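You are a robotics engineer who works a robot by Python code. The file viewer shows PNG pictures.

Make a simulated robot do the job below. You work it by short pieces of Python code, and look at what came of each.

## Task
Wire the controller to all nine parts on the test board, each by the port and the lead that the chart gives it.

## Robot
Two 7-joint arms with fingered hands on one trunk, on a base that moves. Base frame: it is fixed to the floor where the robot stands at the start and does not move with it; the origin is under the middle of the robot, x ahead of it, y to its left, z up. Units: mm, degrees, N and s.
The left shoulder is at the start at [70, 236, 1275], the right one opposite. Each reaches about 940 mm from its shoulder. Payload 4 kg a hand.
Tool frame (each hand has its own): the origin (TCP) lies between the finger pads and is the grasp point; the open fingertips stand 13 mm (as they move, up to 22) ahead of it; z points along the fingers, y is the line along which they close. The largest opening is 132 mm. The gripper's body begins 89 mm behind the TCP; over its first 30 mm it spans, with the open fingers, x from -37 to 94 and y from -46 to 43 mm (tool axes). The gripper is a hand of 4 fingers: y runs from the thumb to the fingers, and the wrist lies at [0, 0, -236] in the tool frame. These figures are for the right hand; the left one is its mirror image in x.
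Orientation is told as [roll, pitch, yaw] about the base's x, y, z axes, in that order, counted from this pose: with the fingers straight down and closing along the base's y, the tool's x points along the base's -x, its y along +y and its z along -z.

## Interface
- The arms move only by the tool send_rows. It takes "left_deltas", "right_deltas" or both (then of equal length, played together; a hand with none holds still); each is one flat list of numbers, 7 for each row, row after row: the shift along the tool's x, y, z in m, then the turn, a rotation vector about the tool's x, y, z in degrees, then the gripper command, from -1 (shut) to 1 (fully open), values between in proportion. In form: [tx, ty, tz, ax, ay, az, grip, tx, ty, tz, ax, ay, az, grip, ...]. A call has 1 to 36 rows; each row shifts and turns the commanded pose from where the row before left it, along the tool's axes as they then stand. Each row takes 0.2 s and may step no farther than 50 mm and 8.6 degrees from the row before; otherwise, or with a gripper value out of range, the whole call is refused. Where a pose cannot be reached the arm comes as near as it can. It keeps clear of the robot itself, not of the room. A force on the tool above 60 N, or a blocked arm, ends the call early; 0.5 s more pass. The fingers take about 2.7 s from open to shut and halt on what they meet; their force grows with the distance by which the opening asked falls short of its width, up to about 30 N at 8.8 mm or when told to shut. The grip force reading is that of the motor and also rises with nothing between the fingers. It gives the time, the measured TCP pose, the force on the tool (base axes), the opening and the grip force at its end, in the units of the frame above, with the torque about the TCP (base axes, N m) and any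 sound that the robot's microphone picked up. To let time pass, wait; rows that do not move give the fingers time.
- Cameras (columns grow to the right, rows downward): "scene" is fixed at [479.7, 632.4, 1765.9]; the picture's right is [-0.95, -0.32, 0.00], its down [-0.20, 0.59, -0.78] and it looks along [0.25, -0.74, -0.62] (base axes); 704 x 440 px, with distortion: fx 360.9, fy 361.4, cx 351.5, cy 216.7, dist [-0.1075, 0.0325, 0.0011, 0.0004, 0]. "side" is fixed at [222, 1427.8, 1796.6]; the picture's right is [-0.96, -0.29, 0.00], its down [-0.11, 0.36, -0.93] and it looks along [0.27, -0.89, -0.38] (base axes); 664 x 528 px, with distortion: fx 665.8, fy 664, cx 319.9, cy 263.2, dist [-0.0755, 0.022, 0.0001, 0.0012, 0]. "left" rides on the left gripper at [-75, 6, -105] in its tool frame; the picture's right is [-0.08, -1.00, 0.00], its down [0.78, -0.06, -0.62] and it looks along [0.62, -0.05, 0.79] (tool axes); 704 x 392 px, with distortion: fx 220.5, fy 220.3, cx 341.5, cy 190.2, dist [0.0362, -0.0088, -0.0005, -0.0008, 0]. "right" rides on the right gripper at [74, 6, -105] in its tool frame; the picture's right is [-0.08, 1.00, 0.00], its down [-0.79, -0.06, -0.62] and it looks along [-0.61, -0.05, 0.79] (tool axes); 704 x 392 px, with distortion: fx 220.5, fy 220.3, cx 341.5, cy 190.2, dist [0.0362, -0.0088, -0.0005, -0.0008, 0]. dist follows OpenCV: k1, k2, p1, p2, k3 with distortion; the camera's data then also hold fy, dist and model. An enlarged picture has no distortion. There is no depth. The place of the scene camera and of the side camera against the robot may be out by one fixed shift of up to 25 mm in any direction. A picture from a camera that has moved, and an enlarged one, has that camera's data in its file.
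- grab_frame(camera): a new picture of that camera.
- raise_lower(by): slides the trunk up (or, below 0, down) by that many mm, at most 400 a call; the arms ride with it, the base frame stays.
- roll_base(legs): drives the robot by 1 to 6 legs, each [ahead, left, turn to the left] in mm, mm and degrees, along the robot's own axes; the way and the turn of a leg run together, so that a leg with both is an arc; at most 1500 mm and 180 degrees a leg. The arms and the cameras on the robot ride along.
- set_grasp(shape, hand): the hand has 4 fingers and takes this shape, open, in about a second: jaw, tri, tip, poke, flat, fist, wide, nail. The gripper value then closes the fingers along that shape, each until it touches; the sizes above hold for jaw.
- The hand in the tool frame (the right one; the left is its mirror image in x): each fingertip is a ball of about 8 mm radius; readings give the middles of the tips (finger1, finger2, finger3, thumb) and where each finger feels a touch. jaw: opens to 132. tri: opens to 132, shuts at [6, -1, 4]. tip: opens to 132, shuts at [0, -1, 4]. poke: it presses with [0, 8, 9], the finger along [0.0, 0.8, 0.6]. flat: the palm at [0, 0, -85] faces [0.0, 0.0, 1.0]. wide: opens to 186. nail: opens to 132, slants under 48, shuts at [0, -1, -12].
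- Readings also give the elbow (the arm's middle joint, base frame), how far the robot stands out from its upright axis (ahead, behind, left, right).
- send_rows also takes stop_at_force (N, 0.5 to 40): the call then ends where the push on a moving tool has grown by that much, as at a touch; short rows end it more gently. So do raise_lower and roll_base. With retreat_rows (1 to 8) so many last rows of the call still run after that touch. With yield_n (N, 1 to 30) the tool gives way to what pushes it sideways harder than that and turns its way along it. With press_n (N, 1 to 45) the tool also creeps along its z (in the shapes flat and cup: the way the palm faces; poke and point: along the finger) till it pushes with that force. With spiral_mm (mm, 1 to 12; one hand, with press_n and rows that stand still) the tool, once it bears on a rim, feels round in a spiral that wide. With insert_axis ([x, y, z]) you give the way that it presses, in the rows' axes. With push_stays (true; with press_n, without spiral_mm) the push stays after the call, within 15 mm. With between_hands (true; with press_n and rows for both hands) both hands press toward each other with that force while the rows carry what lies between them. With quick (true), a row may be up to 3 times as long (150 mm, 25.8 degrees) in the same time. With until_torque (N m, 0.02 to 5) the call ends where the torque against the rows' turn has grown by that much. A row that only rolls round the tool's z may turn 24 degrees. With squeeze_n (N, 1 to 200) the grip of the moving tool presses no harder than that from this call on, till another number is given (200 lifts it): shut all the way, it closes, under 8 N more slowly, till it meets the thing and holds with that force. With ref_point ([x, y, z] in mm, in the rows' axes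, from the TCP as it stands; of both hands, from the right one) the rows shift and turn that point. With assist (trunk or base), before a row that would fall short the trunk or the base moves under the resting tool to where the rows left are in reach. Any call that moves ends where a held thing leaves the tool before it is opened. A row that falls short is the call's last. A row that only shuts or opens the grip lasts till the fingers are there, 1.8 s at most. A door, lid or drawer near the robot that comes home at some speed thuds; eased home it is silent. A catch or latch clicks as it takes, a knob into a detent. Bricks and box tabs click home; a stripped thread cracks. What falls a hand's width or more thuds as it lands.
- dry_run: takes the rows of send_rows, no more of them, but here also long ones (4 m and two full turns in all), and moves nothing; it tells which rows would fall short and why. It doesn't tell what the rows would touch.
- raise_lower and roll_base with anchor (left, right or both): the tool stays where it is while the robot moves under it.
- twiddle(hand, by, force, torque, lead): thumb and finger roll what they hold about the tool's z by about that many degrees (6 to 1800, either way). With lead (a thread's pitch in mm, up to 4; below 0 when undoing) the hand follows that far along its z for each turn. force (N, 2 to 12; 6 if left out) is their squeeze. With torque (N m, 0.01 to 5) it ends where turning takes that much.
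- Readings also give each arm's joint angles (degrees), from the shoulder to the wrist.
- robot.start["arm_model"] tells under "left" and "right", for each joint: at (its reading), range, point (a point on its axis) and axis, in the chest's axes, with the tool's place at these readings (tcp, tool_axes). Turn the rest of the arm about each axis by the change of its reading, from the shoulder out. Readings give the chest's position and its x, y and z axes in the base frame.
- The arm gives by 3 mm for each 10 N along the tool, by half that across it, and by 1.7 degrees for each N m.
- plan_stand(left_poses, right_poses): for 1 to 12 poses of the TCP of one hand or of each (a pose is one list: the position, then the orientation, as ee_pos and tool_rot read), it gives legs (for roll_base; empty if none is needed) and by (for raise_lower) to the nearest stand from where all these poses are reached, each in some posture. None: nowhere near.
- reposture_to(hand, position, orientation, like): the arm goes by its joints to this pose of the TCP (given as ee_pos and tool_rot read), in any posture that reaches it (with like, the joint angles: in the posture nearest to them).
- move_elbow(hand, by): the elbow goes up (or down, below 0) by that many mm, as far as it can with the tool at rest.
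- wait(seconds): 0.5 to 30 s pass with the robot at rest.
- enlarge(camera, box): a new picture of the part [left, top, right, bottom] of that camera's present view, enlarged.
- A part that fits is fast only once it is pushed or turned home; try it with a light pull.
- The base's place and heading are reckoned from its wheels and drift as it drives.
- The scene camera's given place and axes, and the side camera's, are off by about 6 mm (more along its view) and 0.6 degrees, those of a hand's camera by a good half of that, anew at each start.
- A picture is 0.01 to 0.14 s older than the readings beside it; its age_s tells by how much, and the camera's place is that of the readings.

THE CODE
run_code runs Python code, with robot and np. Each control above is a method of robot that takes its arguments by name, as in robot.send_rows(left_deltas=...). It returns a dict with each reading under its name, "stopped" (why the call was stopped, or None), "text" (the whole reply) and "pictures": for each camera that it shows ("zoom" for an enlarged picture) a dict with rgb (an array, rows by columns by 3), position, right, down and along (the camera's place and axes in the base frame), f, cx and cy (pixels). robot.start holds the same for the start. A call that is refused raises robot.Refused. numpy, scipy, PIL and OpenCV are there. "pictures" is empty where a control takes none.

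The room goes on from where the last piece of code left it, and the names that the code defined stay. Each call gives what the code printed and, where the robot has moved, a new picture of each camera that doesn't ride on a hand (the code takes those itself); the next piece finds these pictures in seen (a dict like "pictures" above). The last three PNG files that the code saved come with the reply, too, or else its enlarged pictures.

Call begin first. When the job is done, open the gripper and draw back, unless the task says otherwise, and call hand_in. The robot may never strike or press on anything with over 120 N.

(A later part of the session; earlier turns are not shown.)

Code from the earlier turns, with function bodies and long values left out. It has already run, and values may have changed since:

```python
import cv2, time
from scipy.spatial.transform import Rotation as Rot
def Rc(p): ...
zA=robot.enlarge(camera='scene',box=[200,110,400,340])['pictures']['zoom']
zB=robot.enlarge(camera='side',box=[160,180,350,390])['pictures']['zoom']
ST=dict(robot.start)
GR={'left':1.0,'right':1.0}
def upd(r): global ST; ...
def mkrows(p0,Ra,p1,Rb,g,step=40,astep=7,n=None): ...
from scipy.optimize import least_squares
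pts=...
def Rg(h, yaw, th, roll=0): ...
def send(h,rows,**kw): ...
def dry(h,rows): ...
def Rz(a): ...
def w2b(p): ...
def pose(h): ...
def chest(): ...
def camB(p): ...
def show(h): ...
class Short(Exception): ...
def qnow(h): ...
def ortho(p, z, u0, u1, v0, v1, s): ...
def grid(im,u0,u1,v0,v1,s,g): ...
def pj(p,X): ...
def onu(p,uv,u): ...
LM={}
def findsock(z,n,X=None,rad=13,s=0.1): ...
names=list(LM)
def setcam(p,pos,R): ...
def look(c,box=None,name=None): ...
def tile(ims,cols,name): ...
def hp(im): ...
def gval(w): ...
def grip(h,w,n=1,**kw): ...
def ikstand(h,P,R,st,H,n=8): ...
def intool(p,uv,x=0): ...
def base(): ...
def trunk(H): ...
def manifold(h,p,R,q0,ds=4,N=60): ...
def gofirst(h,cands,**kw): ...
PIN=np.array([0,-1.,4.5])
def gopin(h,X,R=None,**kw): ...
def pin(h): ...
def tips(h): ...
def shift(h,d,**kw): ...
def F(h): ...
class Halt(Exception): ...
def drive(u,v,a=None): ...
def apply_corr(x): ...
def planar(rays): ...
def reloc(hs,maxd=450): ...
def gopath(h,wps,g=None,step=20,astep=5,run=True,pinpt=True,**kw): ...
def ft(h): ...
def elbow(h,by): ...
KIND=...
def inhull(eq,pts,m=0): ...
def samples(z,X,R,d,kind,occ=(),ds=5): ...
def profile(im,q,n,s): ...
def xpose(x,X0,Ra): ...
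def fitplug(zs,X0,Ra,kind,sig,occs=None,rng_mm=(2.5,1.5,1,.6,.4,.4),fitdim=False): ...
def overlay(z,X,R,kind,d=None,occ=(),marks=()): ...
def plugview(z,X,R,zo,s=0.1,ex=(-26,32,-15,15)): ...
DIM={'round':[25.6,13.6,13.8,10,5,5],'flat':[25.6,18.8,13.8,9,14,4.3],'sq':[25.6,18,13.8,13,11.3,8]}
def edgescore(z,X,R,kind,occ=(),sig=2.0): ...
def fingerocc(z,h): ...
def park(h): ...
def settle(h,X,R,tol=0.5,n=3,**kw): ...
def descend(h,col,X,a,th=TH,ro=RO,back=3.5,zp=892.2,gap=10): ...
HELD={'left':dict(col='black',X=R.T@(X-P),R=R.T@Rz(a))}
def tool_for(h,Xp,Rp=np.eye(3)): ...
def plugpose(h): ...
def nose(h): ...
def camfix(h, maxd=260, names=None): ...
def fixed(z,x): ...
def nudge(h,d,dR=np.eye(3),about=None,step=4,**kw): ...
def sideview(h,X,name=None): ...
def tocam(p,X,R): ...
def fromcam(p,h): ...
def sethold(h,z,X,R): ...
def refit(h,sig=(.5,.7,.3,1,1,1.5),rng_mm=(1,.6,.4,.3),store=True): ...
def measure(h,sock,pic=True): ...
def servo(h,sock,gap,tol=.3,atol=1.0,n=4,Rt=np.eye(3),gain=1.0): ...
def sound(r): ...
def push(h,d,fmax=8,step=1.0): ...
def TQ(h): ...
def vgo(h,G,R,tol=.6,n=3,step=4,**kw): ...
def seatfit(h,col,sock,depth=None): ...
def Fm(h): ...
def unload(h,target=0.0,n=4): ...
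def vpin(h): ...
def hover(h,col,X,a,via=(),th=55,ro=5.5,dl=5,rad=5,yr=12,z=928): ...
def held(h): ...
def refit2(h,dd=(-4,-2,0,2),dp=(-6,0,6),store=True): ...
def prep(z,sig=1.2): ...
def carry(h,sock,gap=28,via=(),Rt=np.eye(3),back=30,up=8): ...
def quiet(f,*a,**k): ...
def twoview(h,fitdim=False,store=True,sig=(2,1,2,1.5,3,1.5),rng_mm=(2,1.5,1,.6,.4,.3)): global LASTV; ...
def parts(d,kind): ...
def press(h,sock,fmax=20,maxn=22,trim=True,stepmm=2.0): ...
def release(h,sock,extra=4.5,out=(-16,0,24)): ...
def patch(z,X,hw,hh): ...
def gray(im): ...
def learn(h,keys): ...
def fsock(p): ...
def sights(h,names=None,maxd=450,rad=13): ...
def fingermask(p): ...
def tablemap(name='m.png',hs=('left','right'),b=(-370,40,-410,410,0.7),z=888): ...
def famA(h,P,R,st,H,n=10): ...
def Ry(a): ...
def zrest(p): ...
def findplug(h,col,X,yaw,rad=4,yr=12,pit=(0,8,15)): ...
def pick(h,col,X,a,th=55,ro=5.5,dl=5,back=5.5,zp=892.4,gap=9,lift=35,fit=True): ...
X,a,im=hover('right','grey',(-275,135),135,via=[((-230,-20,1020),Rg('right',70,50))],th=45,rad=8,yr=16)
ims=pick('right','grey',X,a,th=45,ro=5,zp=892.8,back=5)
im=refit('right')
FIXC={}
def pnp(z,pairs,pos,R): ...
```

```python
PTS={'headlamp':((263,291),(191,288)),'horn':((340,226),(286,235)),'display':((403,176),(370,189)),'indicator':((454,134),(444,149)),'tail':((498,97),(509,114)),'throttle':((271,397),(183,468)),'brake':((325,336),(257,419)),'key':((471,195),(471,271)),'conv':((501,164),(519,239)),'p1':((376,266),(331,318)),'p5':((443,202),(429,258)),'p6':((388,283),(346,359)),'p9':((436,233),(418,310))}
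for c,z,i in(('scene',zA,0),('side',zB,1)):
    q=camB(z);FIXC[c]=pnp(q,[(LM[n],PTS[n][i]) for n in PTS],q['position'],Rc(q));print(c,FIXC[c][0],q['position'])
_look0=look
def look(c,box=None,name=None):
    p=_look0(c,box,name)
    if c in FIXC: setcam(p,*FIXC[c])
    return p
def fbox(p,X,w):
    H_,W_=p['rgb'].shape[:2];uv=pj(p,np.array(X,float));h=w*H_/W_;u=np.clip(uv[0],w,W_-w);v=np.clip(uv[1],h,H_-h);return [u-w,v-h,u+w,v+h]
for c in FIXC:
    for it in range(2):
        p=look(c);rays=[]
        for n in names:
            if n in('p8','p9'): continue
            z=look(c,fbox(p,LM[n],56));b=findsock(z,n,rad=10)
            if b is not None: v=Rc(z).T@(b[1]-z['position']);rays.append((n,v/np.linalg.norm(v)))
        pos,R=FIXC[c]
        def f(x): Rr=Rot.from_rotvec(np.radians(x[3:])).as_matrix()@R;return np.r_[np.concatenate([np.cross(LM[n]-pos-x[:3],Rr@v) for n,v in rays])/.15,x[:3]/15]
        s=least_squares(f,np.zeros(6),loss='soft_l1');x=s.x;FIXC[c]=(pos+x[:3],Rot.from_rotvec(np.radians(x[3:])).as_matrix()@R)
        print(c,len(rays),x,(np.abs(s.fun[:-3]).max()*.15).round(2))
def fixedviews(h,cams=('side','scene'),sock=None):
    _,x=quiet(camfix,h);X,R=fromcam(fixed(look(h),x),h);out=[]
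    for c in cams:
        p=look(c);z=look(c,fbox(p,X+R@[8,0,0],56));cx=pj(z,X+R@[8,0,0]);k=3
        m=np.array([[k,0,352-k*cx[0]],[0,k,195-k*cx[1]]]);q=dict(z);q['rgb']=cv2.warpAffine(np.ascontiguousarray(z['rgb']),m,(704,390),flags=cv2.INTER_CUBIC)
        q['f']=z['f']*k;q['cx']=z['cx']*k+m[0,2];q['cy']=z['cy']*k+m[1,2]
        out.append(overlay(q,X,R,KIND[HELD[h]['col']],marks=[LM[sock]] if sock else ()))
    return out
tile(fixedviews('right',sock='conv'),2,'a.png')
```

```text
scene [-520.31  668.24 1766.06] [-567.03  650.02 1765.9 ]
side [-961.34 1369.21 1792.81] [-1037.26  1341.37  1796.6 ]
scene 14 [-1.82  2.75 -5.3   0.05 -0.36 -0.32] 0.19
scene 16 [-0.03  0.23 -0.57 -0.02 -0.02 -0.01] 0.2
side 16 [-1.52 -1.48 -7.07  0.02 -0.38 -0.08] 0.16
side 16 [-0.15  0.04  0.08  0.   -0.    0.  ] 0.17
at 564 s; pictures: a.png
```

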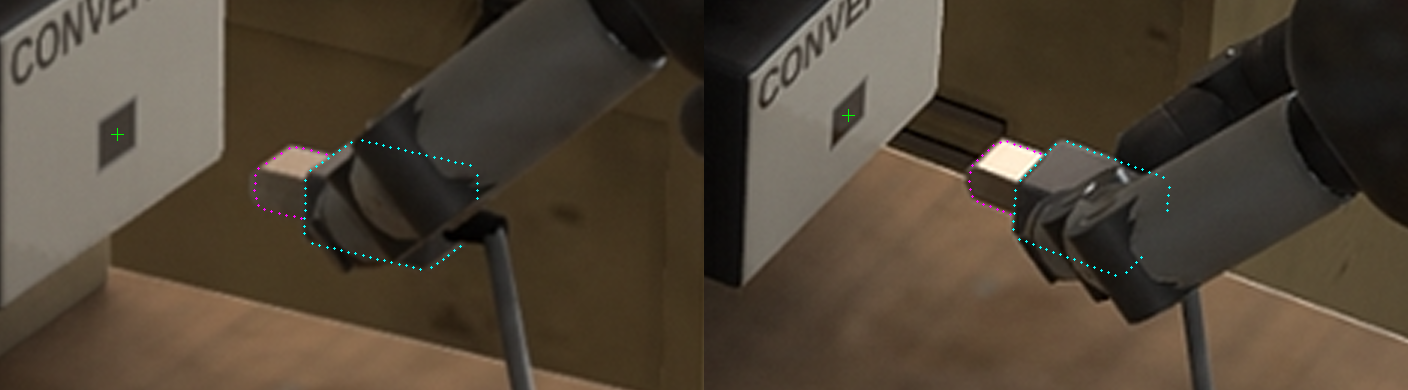

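```python
def press(h,sock,fmax=21,maxn=22,stepmm=2.0,e0=None):
    lt=DIM[KIND[HELD[h]['col']]][3];snap=False;e=np.zeros(3) if e0 is None else e0
    for i in range(maxn):
        f=F(h);d=np.array([stepmm,0,0.]);zt=-0.03*max(0,-f[0])
        d[1]=np.clip(-e[1]*.5,-.4,.4) if abs(f[1])<2.5 else np.clip(f[1]*.1,-.4,.4)
        d[2]=np.clip((zt-e[2])*.5-(.15 if f[0]<-2 else 0),-.6,.4) if abs(f[2])<4 else np.clip(f[2]*.05,-.4,.4)
        r=nudge(h,d,step=1.0,stop_at_force=10);s=sound(r);s+=sound(upd(robot.wait(seconds=.5)))
        e,_,_=quiet(measure,h,sock,pic=False);f=F(h)
        print(f' {i} d {e[0]:.1f}/{lt} v {e[1]:.1f} z {e[2]:.1f} F',f.round(1),'Tz',TQ(h)[2].round(2),s or '',[j for j in(0,2) if ST[h+'_touch'][j]] or '')
        if any('snap' in x or 'click' in x for x in s): snap=True;break
        if f[0]<-fmax or (e[0]<2.5 and f[0]<-6) or r['stopped']: break
    return snap
def insert(h,sock,Rt=np.eye(3),extra=4.5,out=(-16,0,24)):
    servo(h,sock,12,tol=1.2,n=2,Rt=Rt);e,Rf,im=servo(h,sock,2.8,tol=.5,gain=.8,n=3,Rt=Rt);ims=[im]
    snap=press(h,sock,e0=e)
    if snap: ims.append(release(h,sock,extra,out))
    else: ims+=[measure(h,sock)[2]]+fixedviews(h,sock=sock)
    print('SNAP',snap);tile(ims,2,'a.png');return snap
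insert('right','conv')
```

```text
tip [-30.62  -0.73  -1.5 ] rpy [ 0.   0.1 -0.4] F [ 1.1 -0.8 -0.5] fix [-0.2  0.1 -1. ] 5
 tip [-12.31   0.55  -0.81] rpy [ 0.  -0.1 -0.4] F [ 0.2  1.3 -0.8] fix [ 0.4  0.1 -0.7] 5
 tip [-12.31   0.55  -0.81] rpy [ 0.  -0.1 -0.4] F [ 0.2  1.3 -0.8] fix [ 0.4  0.1 -0.7] 5
 tip [-4.23 -0.04  0.08] rpy [ 0.1 -0.1 -0.4] F [ 0.1  0.4 -0.3] fix [-0.6 -0.  -1.1] 5
 tip [-3.32  0.28  0.22] rpy [ 0.  -0.1 -0.4] F [ 0.1  0.  -0.9] fix [-0.4 -0.2 -0.7] 5
 0 d -1.8/13 v -0.3 z -0.8 F [-0.1  0.4  0.2] Tz -0.02  
 1 d 0.8/13 v 0.3 z 0.4 F [0.5 0.6 0.8] Tz 0.0  
 2 d 2.0/13 v 0.4 z 0.6 F [-1.8 -0.4  0.1] Tz -0.04  
 3 d 4.0/13 v -0.1 z 0.1 F [-1.5  0.9  0.1] Tz 0.04  
 4 d 5.2/13 v -0.2 z 0.2 F [-6.3  0.5  0.6] Tz 0.01  
 5 d 7.2/13 v -0.3 z -0.2 F [-4.4  1.3  0.9] Tz 0.03  
 6 d 8.0/13 v -0.1 z -0.3 F [-7.   0.4  1.4] Tz -0.02  
 7 d 8.9/13 v 0.2 z -0.6 F [-8.3 -0.   1.9] Tz 0.02  
 8 d 11.9/13 v -0.1 z -0.1 F [-8.  -0.5  1.9] Tz -0.03  
 9 d 14.1/13 v 0.0 z -0.1 F [-8.1 -0.6  1.9] Tz 0.0 ['heard: snap'] 
 pull [ 3.1 -0.7 -0.6] depth 12.6
 open (23.3, 0.0) [0.2 0.2 0.5]
 gap grey conv 0.3
SNAP True
at 597 s; pictures: scene, side, a.png
```

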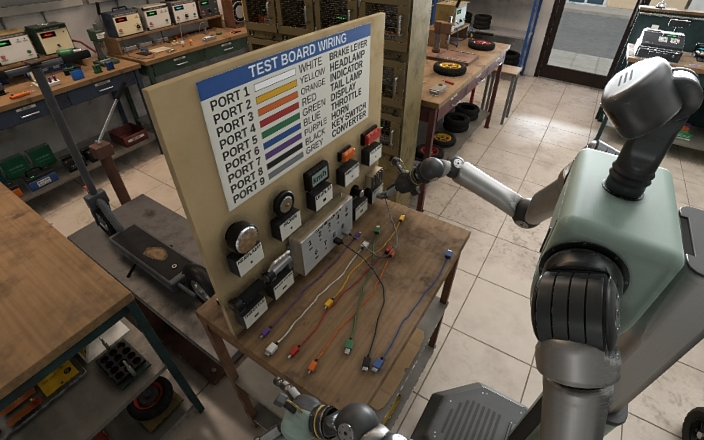

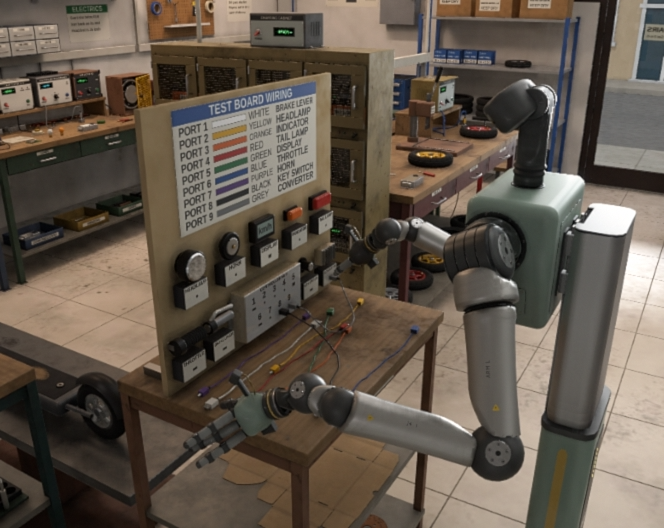

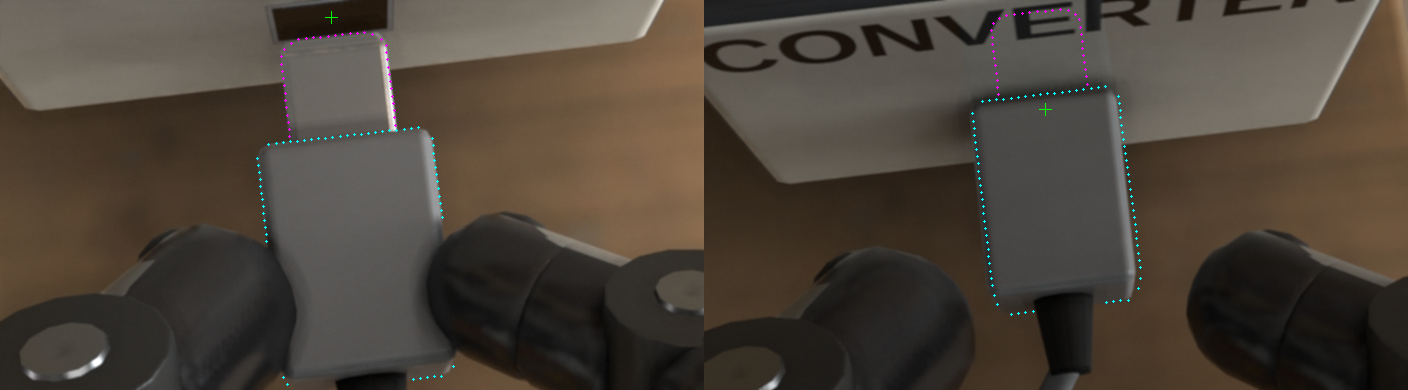

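```python
shift('right',[-60,0,50],step=20)
X,a,im=hover('right','black',(-295,257),108,via=[((-220,-80,1030),Rg('right',60,52))],th=50,rad=7,yr=12,z=935)
show('right');p=look('right');b=(-360,-200,150,320,0.3);grid(ortho(p,892,*b),*b,20).save('b.png');tile([im],1,'a.png')
```

```text
Traceback (most recent call last):
  File "code105", line 3, in <module>
    X,a,im=hover('right','black',(-295,257),108,via=[((-220,-80,1030),Rg('right',60,52))],th=50,rad=7,yr=12,z=935)
           ~~~~~^^^^^^^^^^^^^^^^^^^^^^^^^^^^^^^^^^^^^^^^^^^^^^^^^^^^^^^^^^^^^^^^^^^^^^^^^^^^^^^^^^^^^^^^^^^^^^^^^^
  File "code87", line 6, in hover
    gopath(h,list(via)+[((X[0],X[1],z),Rg(h,a+SG[h]*dl,th,ro))],step=30,astep=6);upd(robot.wait(seconds=.5))
    ~~~~~~^^^^^^^^^^^^^^^^^^^^^^^^^^^^^^^^^^^^^^^^^^^^^^^^^^^^^^^^^^^^^^^^^^^^^^
  File "code62", line 15, in gopath
    if 'every row' not in t: raise Short(t)
                             ^^^^^^^^^^^^^^
Short: right hand would fall short: row 2, 8, 9, 11, 12, 13, 14, 15, 16, 17 (row 2: the arm would meet the robot's body; short by 18.0 mm and 4.0 degrees; another posture of the arm reaches the last pose; with assist the robot looks for a place from which the rows are in reach)
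at 600 s; pictures: scene, side
```

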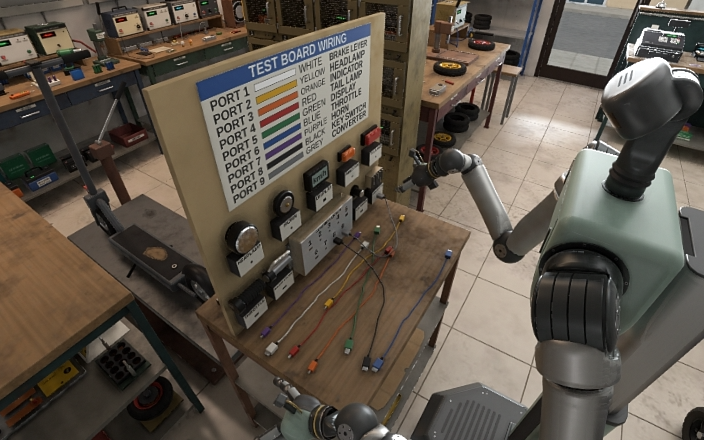

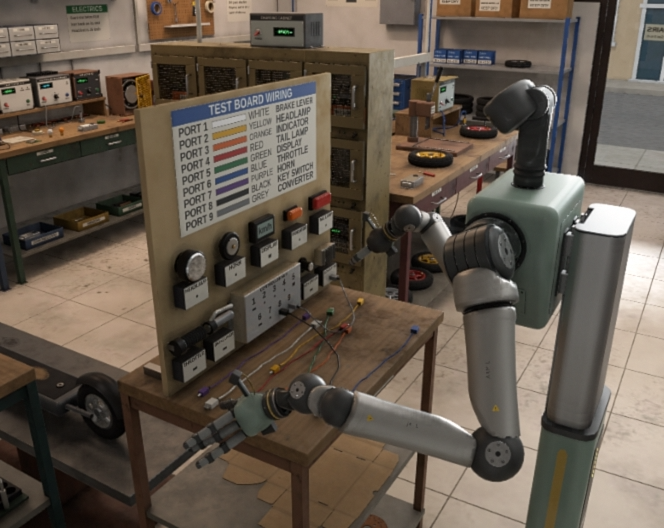

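```python
import re
_gopath0=gopath
def interp(p0,Ra,p1,Rb,s): return p0+(p1-p0)*s,Ra@Rot.from_rotvec(Rot.from_matrix(Ra.T@Rb).as_rotvec()*s).as_matrix()
def gopath(h,wps,g=None,step=20,astep=5,run=True,pinpt=True,**kw):
    if not run: return _gopath0(h,wps,g,step,astep,False,pinpt)
    try:
        r=_gopath0(h,wps,g,step,astep,True,pinpt,**kw)
        if r['stopped']: raise Halt(r['stopped'])
        return r
    except Short: pass
    for X,R in wps:
        P=np.array(X,float)-(R@PIN if pinpt else 0)
        for tr in range(6):
            p0,Ra=pose(h);rows=mkrows(p0,Ra,P,R,GR[h],40,7);t=dry(h,rows)['text'].split('\n')[0]
            if 'every row' in t:
                r=send(h,mkrows(p0,Ra,P,R,GR[h] if g is None else g,step,astep),**kw)
                if r['stopped']: raise Halt(r['stopped'])
                break
            k=int(re.search(r'\(row (\d+):',t).group(1));why=t.split('(row')[1].split(';')[0]
            if 'another posture' not in t or tr==5: raise Short(t)
            if k>2:
                r=send(h,mkrows(p0,Ra,*interp(p0,Ra,P,R,(k-2)/len(rows)),GR[h],step,astep),**kw)
                if r['stopped']: raise Halt(r['stopped'])
            up='body' in why or re.search(r'joint [^(]*2',why) or (re.search(r'joint [^(]*[56]',why) and '7' not in why.split('at its')[0].split('joint')[1] and w2b(ST[h+'_elbow'])[2]<chest()[0][2]-300)
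            print('  fix:',why);elbow(h,50 if up else -90)
        else: raise Short(t)
    return r
X,a,im=hover('right','black',(-295,257),108,via=[((-220,-80,1030),Rg('right',60,52))],th=50,rad=7,yr=12,z=935)
show('right');p=look('right');b=(-360,-200,150,320,0.3);grid(ortho(p,892,*b),*b,20).save('b.png');tile([im],1,'a.png')
```

```text
fix:  2: the arm would meet the robot's body
elbow right [-493.42 -260.73 1010.4 ] [ 19.    2.1  25.8 114.6 -83.5 -81.7 151.7] 
  fix:  1: the arm would meet the robot's body
elbow right [-491.56 -259.25 1009.5 ] [ 19.1   1.9  26.  114.5 -83.7 -81.8 151.5] 
  fix:  1: the arm would meet the robot's body
elbow right [-491.56 -259.25 1009.5 ] [ 19.1   1.8  26.  114.4 -83.7 -81.8 151.5] 
  fix:  1: the arm would meet the robot's body
elbow right [-491.56 -259.25 1009.5 ] [ 19.1   1.8  26.  114.5 -83.7 -81.8 151.5] 
  fix:  1: the arm would meet the robot's body
elbow right [-491.56 -259.25 1009.5 ] [ 19.1   1.8  26.  114.5 -83.7 -81.8 151.5] 
Traceback (most recent call last):
  File "code106", line 29, in <module>
    X,a,im=hover('right','black',(-295,257),108,via=[((-220,-80,1030),Rg('right',60,52))],th=50,rad=7,yr=12,z=935)
           ~~~~~^^^^^^^^^^^^^^^^^^^^^^^^^^^^^^^^^^^^^^^^^^^^^^^^^^^^^^^^^^^^^^^^^^^^^^^^^^^^^^^^^^^^^^^^^^^^^^^^^^
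  File "code87", line 6, in hover
    gopath(h,list(via)+[((X[0],X[1],z),Rg(h,a+SG[h]*dl,th,ro))],step=30,astep=6);upd(robot.wait(seconds=.5))
    ~~~~~~^^^^^^^^^^^^^^^^^^^^^^^^^^^^^^^^^^^^^^^^^^^^^^^^^^^^^^^^^^^^^^^^^^^^^^
  File "code106", line 21, in gopath
    if 'another posture' not in t or tr==5: raise Short(t)
                                            ^^^^^^^^^^^^^^
Short: right hand would fall short: row 1, 2, 3, 4, 5, 6, 7, 8, 9, 10 (row 1: the arm would meet the robot's body; short by 10.0 mm and 2.0 degrees; another posture of the arm reaches the last pose; with assist the robot looks for a place from which the rows are in reach)
at 602 s; pictures: scene, side
```

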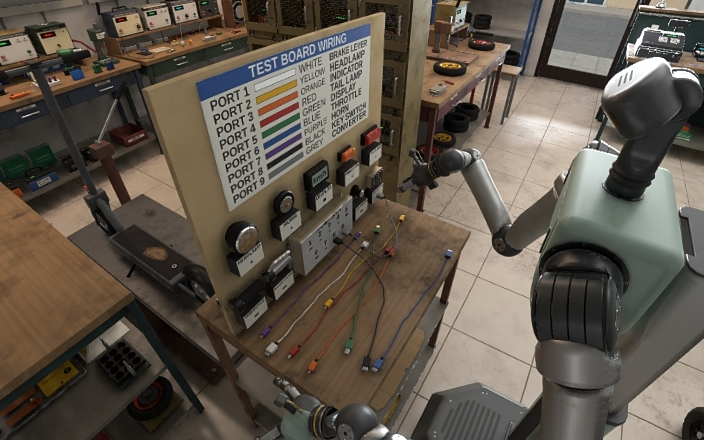

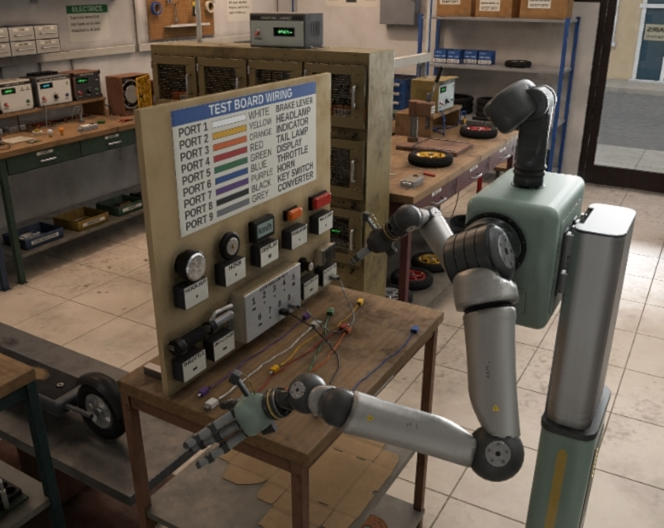

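```python
show('right')
for P,R in [((-110,-340,1030),Rg('right',40,60)),((-110,-400,1030),Rg('right',30,60)),((-90,-330,1020),Rg('right',0,70))]:
    print(gopath('right',[(P,R)],run=False)[:150])
M=manifold('right',*pose('right'),qnow('right'))
for k,q,m,e in M[::4]: print(k,q.round(),m.min().round(),e.round())
```

```text
right B [ -85.88 -327.52 1024.3 ] rpy [  4.6   45.5  179.27] F [-0.    0.73  0.4 ] w 38.0 gf 0.0 q [ 19.1   1.8  26.  114.5 -83.7 -81.8 151.5] elb [-491.56 -259.25 1009.5 ]
right hand would fall short: row 2, 3, 4, 5, 6 (row 2: the arm would meet the robot's body; short by 5.0 mm and 8.0 degrees; another posture of the ar
right hand would fall short: row 1, 2, 3, 4, 5 (row 1: the arm would meet the robot's body; short by 5.0 mm and 2.0 degrees; another posture of the ar
every row is in reach
-58 [ 23. -10.   8. 114.  83. -79.  -3.] 1.0 [-473. -180. 1025.]
-54 [ 19.  -6.   4. 115.  75. -81.   9.] 9.0 [-488. -200. 1015.]
-50 [ 17.  -4.   3. 116.  65. -82.  21.] 19.0 [-502. -210. 1008.]
-46 [ 15.  -4.   4. 117.  54. -82.  32.] 19.0 [-515. -214. 1003.]
-42 [ 13.  -3.   6. 118.  42. -83.  42.] 20.0 [-526. -216.  999.]
-38 [ 11.  -3.   8. 119.  30. -83.  52.] 20.0 [-534. -217.  996.]
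-34 [ 10.  -4.  10. 119.  18. -83.  63.] 19.0 [-540. -218.  995.]
-30 [ 10.  -4.  13. 119.   6. -83.  72.] 19.0 [-543. -218.  994.]
-26 [ 10.  -4.  15. 119.  -6. -83.  82.] 19.0 [-543. -219.  994.]
-22 [ 11.  -4.  18. 119. -19. -83.  92.] 19.0 [-540. -221.  994.]
-18 [ 11.  -3.  21. 119. -31. -83. 102.] 20.0 [-535. -224.  996.]
-14 [ 13.  -3.  23. 118. -43. -83. 113.] 20.0 [-528. -229.  998.]
-10 [ 14.  -2.  24. 117. -54. -82. 123.] 21.0 [-520. -237. 1000.]
-6 [ 16.  -0.  25. 116. -66. -82. 134.] 18.0 [-510. -247. 1004.]
-2 [ 17.   3.  24. 115. -76. -81. 146.] 8.0 [-502. -264. 1008.]
2 [ 18.   8.  21. 114. -84. -79. 158.] 0.0 [-498. -292. 1014.]
at 602 s; pictures: scene, side
```

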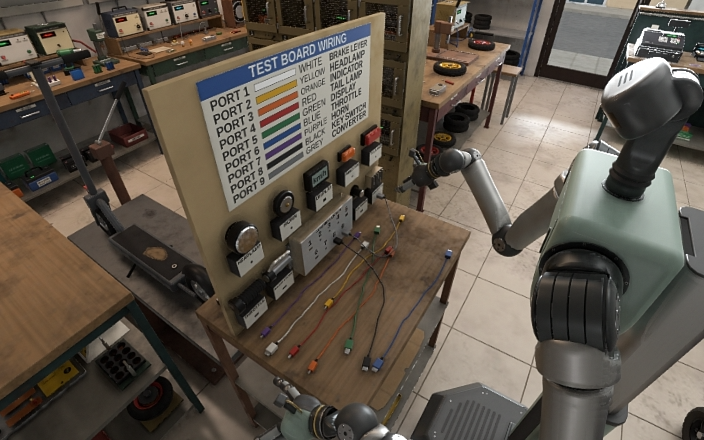

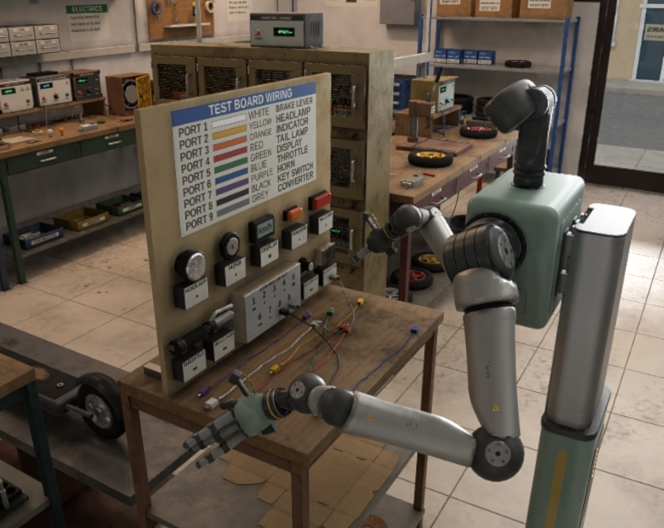

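```python
gopath('right',[((-90,-330,1020),Rg('right',0,70))],step=30,astep=6);show('right')
X,a,im=hover('right','black',(-295,257),108,via=[((-200,-80,1020),Rg('right',50,62))],th=50,rad=7,yr=12,z=935)
show('right');p=look('right');b=(-360,-200,150,320,0.3);grid(ortho(p,892,*b),*b,20).save('b.png');tile([im],1,'a.png')
```

```text
right B [ -92.78 -331.73 1021.7 ] rpy [   0.     70.1  -179.83] F [0.3 0.4 1.3] w 38.1 gf 0.1 q [-10.8  23.2   7.4 121.4 -14.2 -39.1 120.9] elb [-661.53 -375.01 1010.7 ]
black at [-295.6   257.25  890.96] yaw 108.8 pitch -2.3 inl 0.98
right B [-294.71  253.43  937.2 ] rpy [  8.2   49.8  -70.73] F [ 0.28 -0.23  0.5 ] w 38.1 gf 0.0 q [ 34.6  -0.3 -49.6  85.3 -69.  -26.2 117.4] elb [-417.8  -206.78 1054.2 ]
at 609 s; pictures: scene, side, b.png, a.png
```

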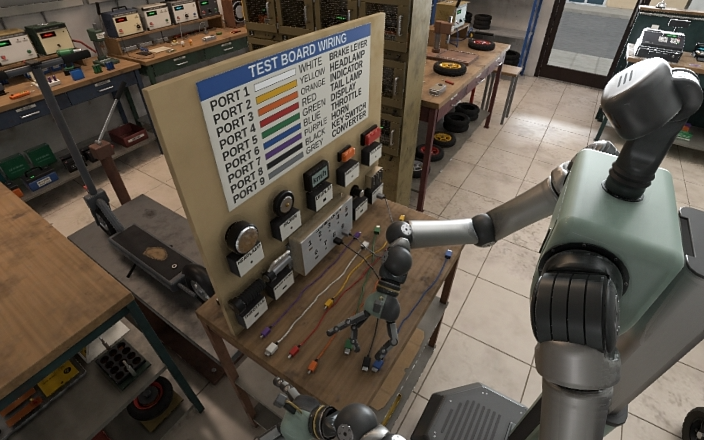

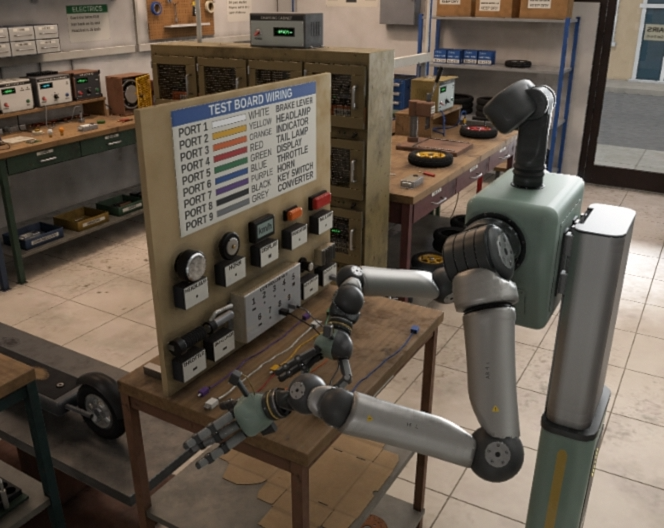

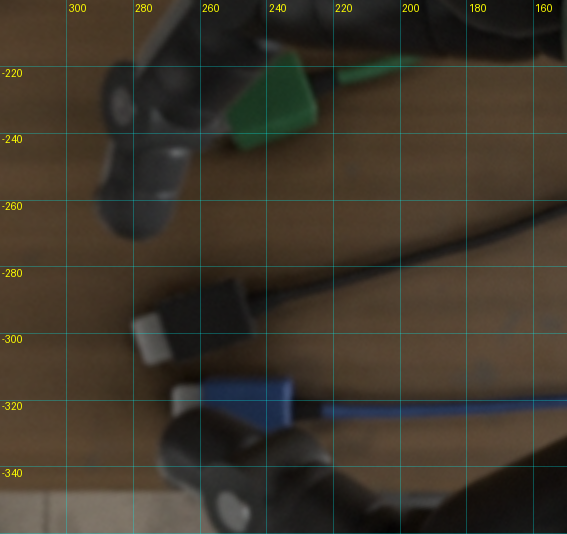

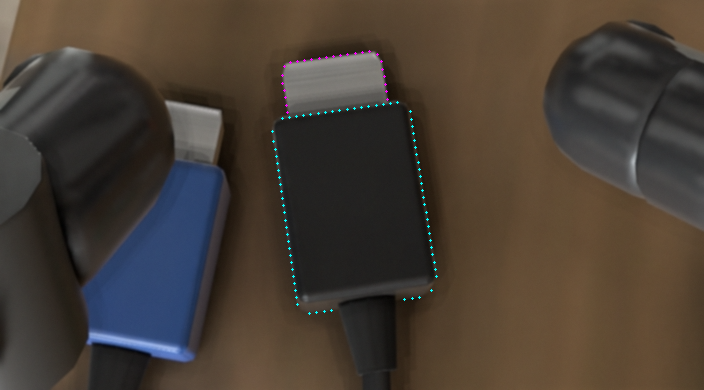

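```python
def slide(h,X,d,R,f=3.0):
    grip(h,3,2,squeeze_n=200);G=np.array([X[0],X[1],912.])
    gopin(h,G,R,step=10,check=False);settle(h,G,R,tol=1,n=1)
    r=shift(h,[0,0,-14],step=1,stop_at_force=f,check=False,force=True);print('touch at',pin(h),Fm(h))
    if F(h)[2]<1.5: nudge(h,[0,0,-.8]);print(Fm(h))
    n=int(np.ceil(np.hypot(*d)/12))
    for i in range(n):
        nudge(h,[d[0]/n,d[1]/n,float(np.clip((F(h)[2]-f)*.2,-.7,.7))],step=3);print('  ',F(h).round(1),end='')
    shift(h,[0,0,28],step=7,check=False,force=True);print()
slide('right',X,(22,-55),Rg('right',105,45,0))
grip('right',38,2);p=look('right');b=(-360,-180,130,320,0.35);grid(ortho(p,892,*b),*b,20).save('b.png')
```

```text
STOPPED stopped in row 10 (right hand): the force on the tool changed by as much as was asked; the commanded pose now lies on the row's line, as far along as the tool got
touch at [-295.53  257.88  904.42] [-0.22 -0.69  1.8 ]
   [-0.   0.4 -0.7]   [-0.1  0.5  0.4]   [-0.5  0.2  1.1]   [ 0.   0.  -0.4]   [-0.5 -0.2  0.2]
at 625 s; pictures: scene, side, b.png
```

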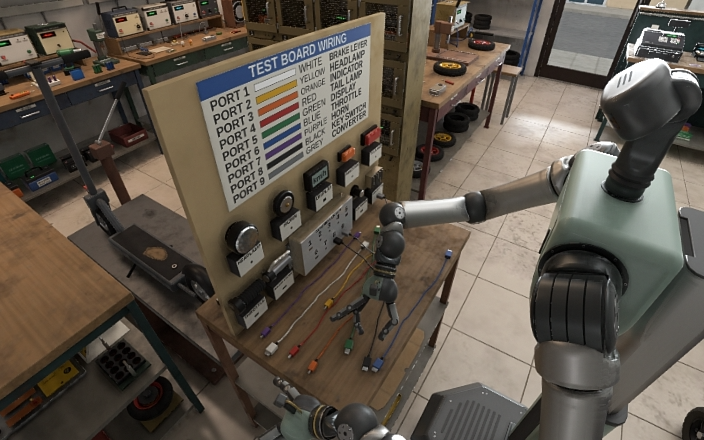

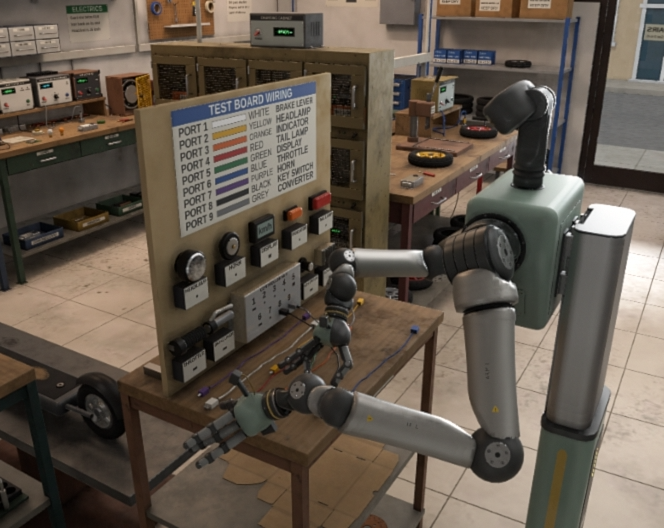

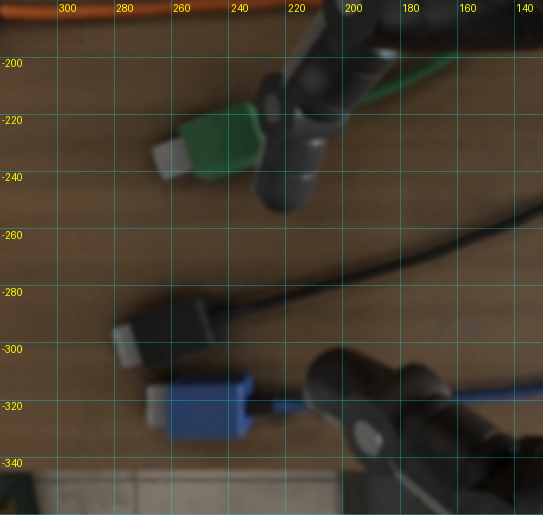

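```python
def slide(h,X,d,R,f=5.0):
    grip(h,3,2,squeeze_n=200);G=np.array([X[0],X[1],912.])
    gopin(h,G+[0,0,12],R,step=12,check=False);gopin(h,G,R,step=10,check=False);settle(h,G,R,tol=1,n=1)
    r=shift(h,[0,0,-14],step=1,stop_at_force=3,check=False,force=True)
    for i in range(3):
        fz=Fm(h)[2]
        if fz<f-1: nudge(h,[0,0,-min(1.2,(f-fz)*.3)])
    print('press at',pin(h),F(h))
    n=int(np.ceil(np.hypot(*d)/8))
    for i in range(n):
        nudge(h,[d[0]/n,d[1]/n,float(np.clip((F(h)[2]-f)*.2,-.9,.9))],step=2.7);print('  ',F(h).round(1),end='')
        if np.linalg.norm(F(h))>15: break
    shift(h,[0,0,30],step=7,check=False,force=True);print()
slide('right',X,(22,-55),Rg('right',105,45,0))
grip('right',38,2);p=look('right');b=(-360,-180,130,320,0.35);grid(ortho(p,892,*b),*b,20).save('b.png')
```

```text
STOPPED stopped in row 10 (right hand): the force on the tool changed by as much as was asked; the commanded pose now lies on the row's line, as far along as the tool got
press at [-294.85  257.05  903.82] [ 0.02 -1.14  5.7 ]
   [0.2 0.3 1.7]   [0.2 0.8 1.4]   [-0.5 -0.1  0.4]   [ 0.  -0.4  0.2]   [-0.6  0.1  0. ]   [-1.1  0.9  0.5]   [-0.1 -0.2  0.5]   [-0.2  0.4 -0.4]
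at 646 s; pictures: scene, side, b.png
```

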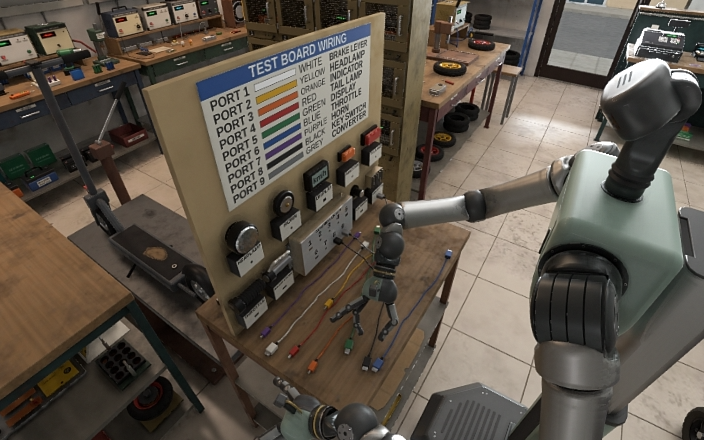

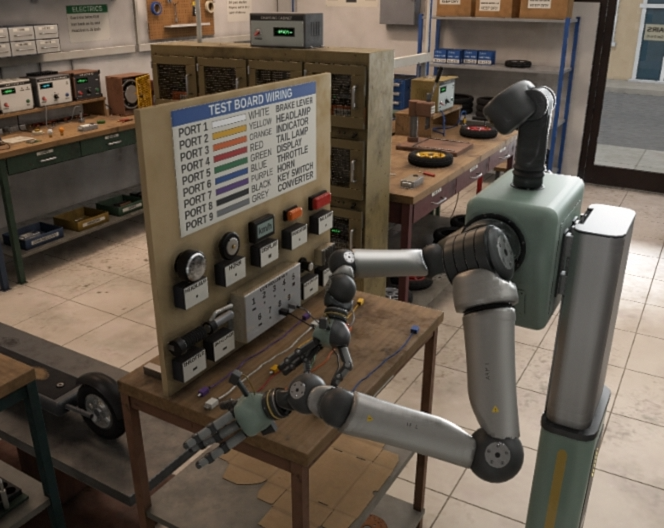

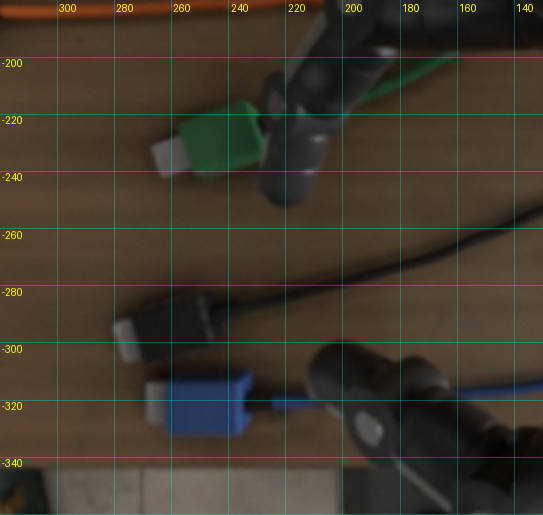

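```python
gopath('right',[((-290,0,990),Rg('right',90,55,4)),((-325,-215,930),Rg('right',92,50,5))],step=30,astep=6);upd(robot.wait(seconds=.5))
X,a,im=findplug('right','blue',(-325,-227),-85,rad=6,yr=8,pit=(0,));show('right')
ax=Rz(a)@[1,0,0];G=X-ax*(12.8+11);G[2]=892.5;Rq=Rg('right',a+180,50,5)
if np.linalg.norm(X[:2]-[-325,-227])<8:
    grip('right',11,2);gopin('right',G+[0,0,20],Rq,step=10);settle('right',G+[0,0,20],Rq,tol=.7,n=2)
    z1=look('right',[270,130,410,208])['rgb']
    gopin('right',G,Rq,step=3,stop_at_force=3,check=False);print(pin('right')-G,F('right'))
    z2=look('right',[270,150,410,228])['rgb']
    tile([im,z1,z2],2,'a.png')
```

```text
blue at [-325.79 -227.14  891.06] yaw -81.8 pitch -0.1 inl 1.0
right B [-327.59 -217.85  933.3 ] rpy [  8.3   49.8  -82.23] F [0.02 0.63 0.  ] w 37.8 gf 0.1 q [  2.1  73.2 -24.1 116.4 -53.1  19.6 112.4] elb [-597.86 -564.25 1218.5 ]
[ 0.76  0.18 -0.18] [-0.67 -0.2  -0.1 ]
at 656 s; pictures: scene, side, a.png
```

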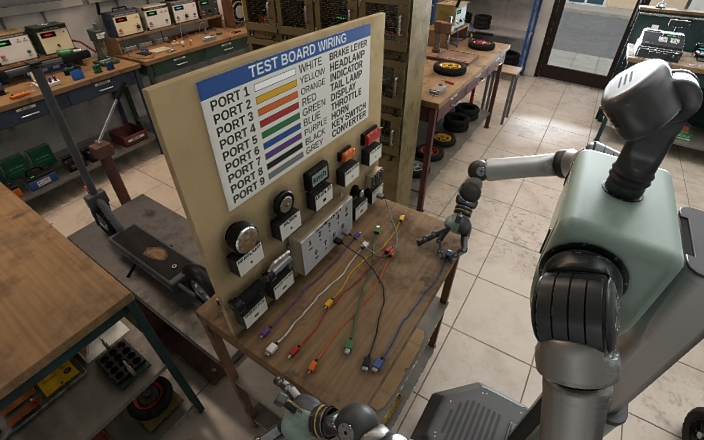

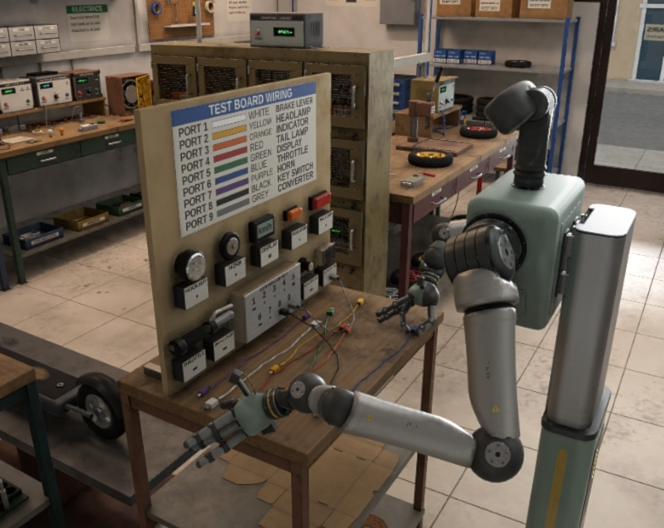

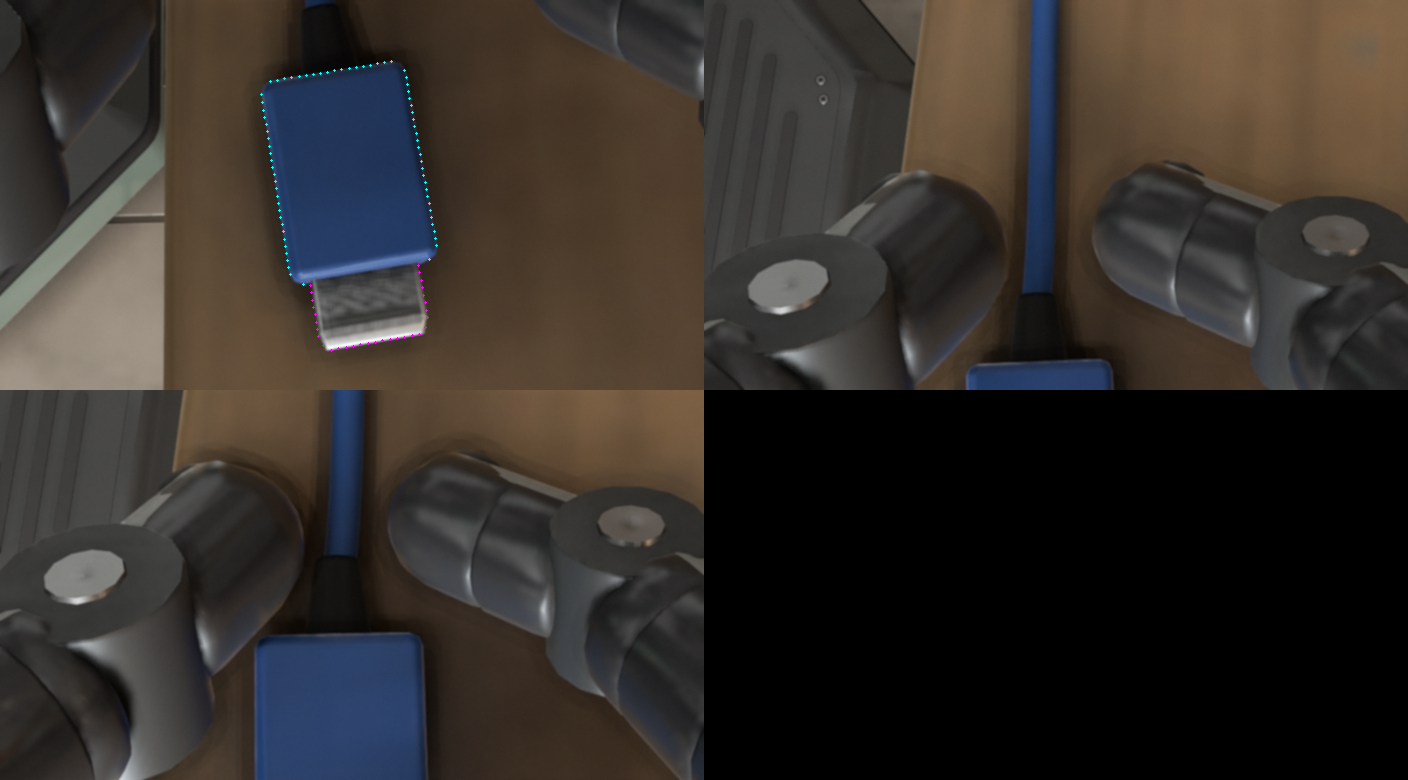

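```python
grip('right',7,1)
shift('right',[25,-75,0],step=5,stop_at_force=5,check=False);print(F('right'));z1=look('right',[270,150,410,228])['rgb']
shift('right',[-1,4,0],step=4,check=False);grip('right',20,1);shift('right',[0,0,45],step=10)
X,a,im=hover('right','black',(-295,257),108,via=[((-290,0,990),Rg('right',95,55,4))],th=52,rad=5,yr=8,z=930)
show('right');print(tips('right'));p=look('right');tile([z1,im,p['rgb']],2,'a.png')
```

```text
[-0.3   0.33 -0.1 ]
black at [-294.54  256.76  888.92] yaw 106.0 pitch -2.1 inl 0.98
right B [-294.98  253.98  935.2 ] rpy [  8.9   52.   -69.83] F [-0.5   0.27 -0.1 ] w 36.7 gf 0.1 q [ 39.3   3.9 -57.8  86.1 -61.7 -18.  120. ] elb [-399.92 -230.21 1068.2 ]
[[-199.23  281.28  969.91]
 [-269.83  263.1   934.78]
 [-189.24  253.83  933.47]
 [-322.82  250.58  929.56]]
at 670 s; pictures: scene, side, a.png
```

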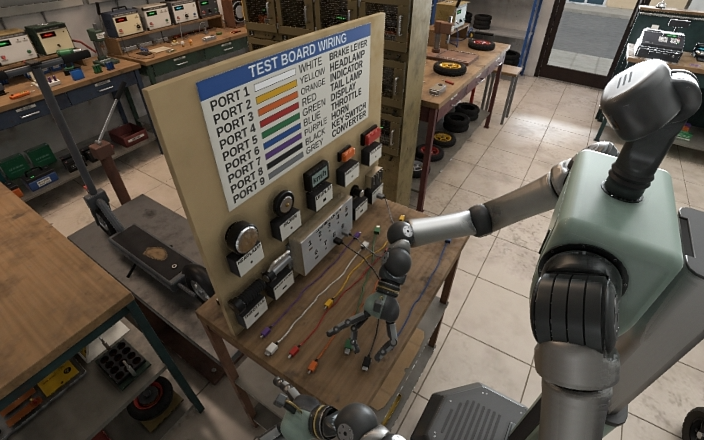

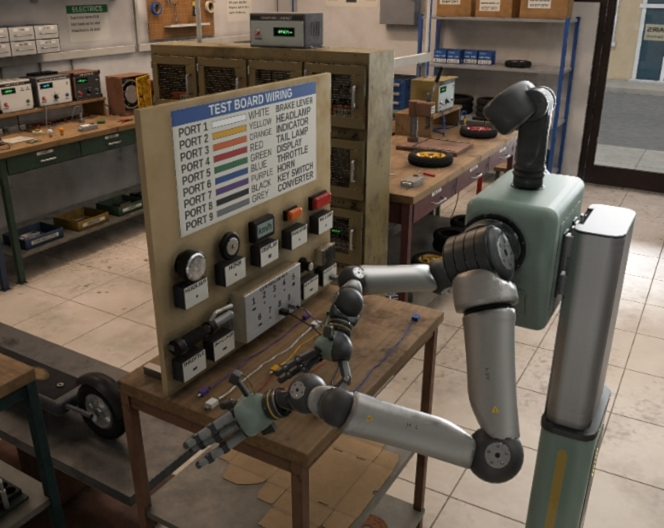

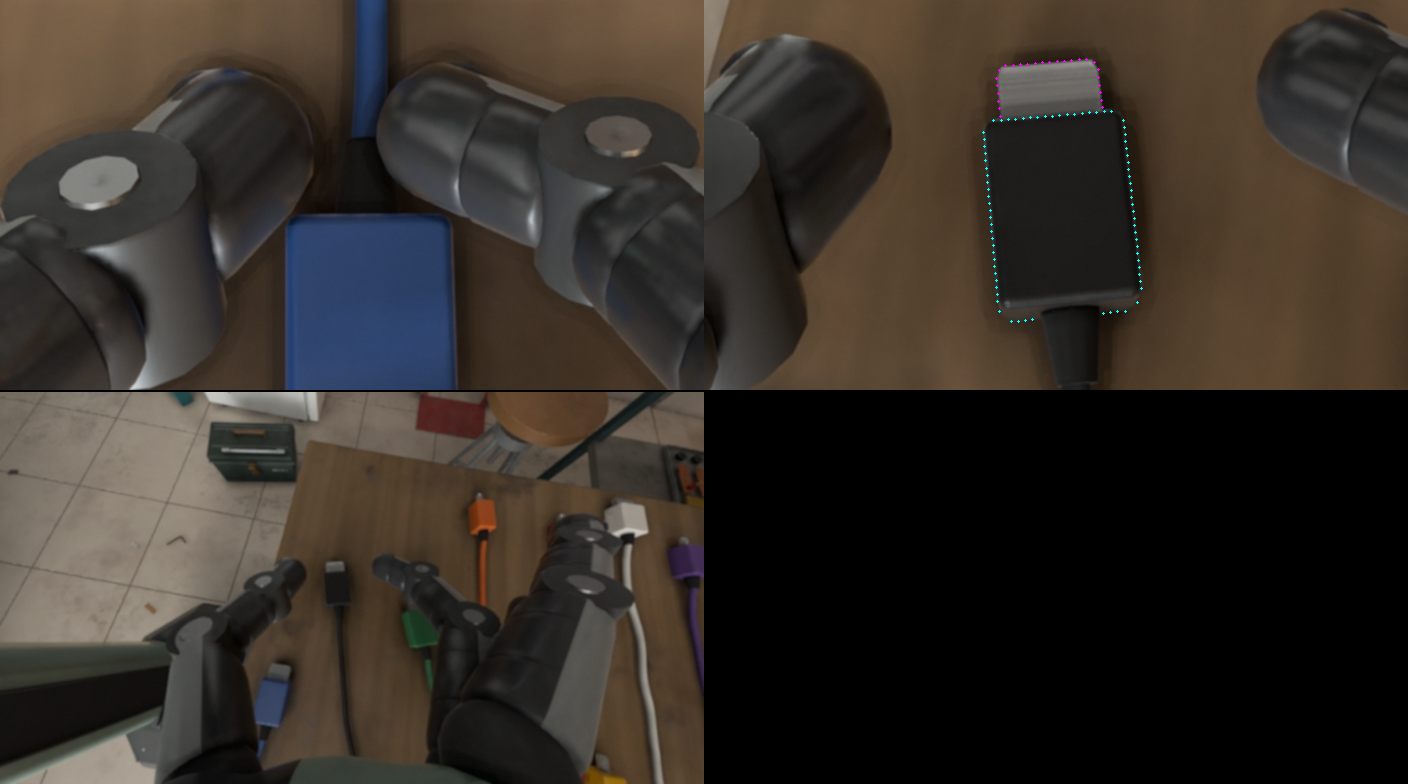

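```python
ims=pick('right','black',X,a,th=55,ro=5.5,dl=6,back=6)
gopath('right',[((-270,180,1010),Rg('right',95,56,4)),((-230,-20,1030),Rg('right',55,60,4))],step=20)
carry('right','key',30,via=[((-170,-170,1000),Rg('right',15,58,4))])
ims[0]=refit('right');held('right');measure('right','key',False)
tile(ims[:1]+[look('right')['rgb']]+fixedviews('right',sock='key'),2,'a.png')
```

```text
pin err [-1.24 -0.46  0.74] tips z [931.94 895.22 892.75 891.96] F [-0.19 -0.06  0.  ]
black at [-293.95  257.78  887.86] yaw 106.3 pitch -2.0 inl 0.94
(16.9, 24.8) [None, [0.0, 10.6, 3.9], None, [-0.8, -8.9, 3.2]]
refit [-0.53 -1.85 -0.36 -1.18 -0.02 -2.18] inl 0.99 131
refit [ 0.01 -0.02 -0.01 -0.16 -0.05  0.01] inl 0.98 129
pinch in plug [-4.6  1.2  4.2] lean 52.7 y axis [-4.1  4.3]
right B [ -47.62 -206.98  950.1 ] rpy [   7.3    52.8  -178.33] F [ 0.16  0.15 -0.8 ] w 17.1 gf 24.5 q [ 13.4  25.9 -33.5 108.4  20.4 -65.  112.1] elb [-531.73 -371.08 1022.6 ]
refit [ 0.21 -0.26 -0.02 -0.22  0.55 -0.06] inl 0.98 125
pinch in plug [-4.8  1.5  4.1] lean 53.3 y axis [-4.1  4.1]
 tip [-29.93   2.5   -0.33] rpy [-0.2  0.4 -0.1] F [ 0.2  0.2 -0.8] fix [ 0.6  0.  -0.2] 5
at 686 s; pictures: scene, side, a.png
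```

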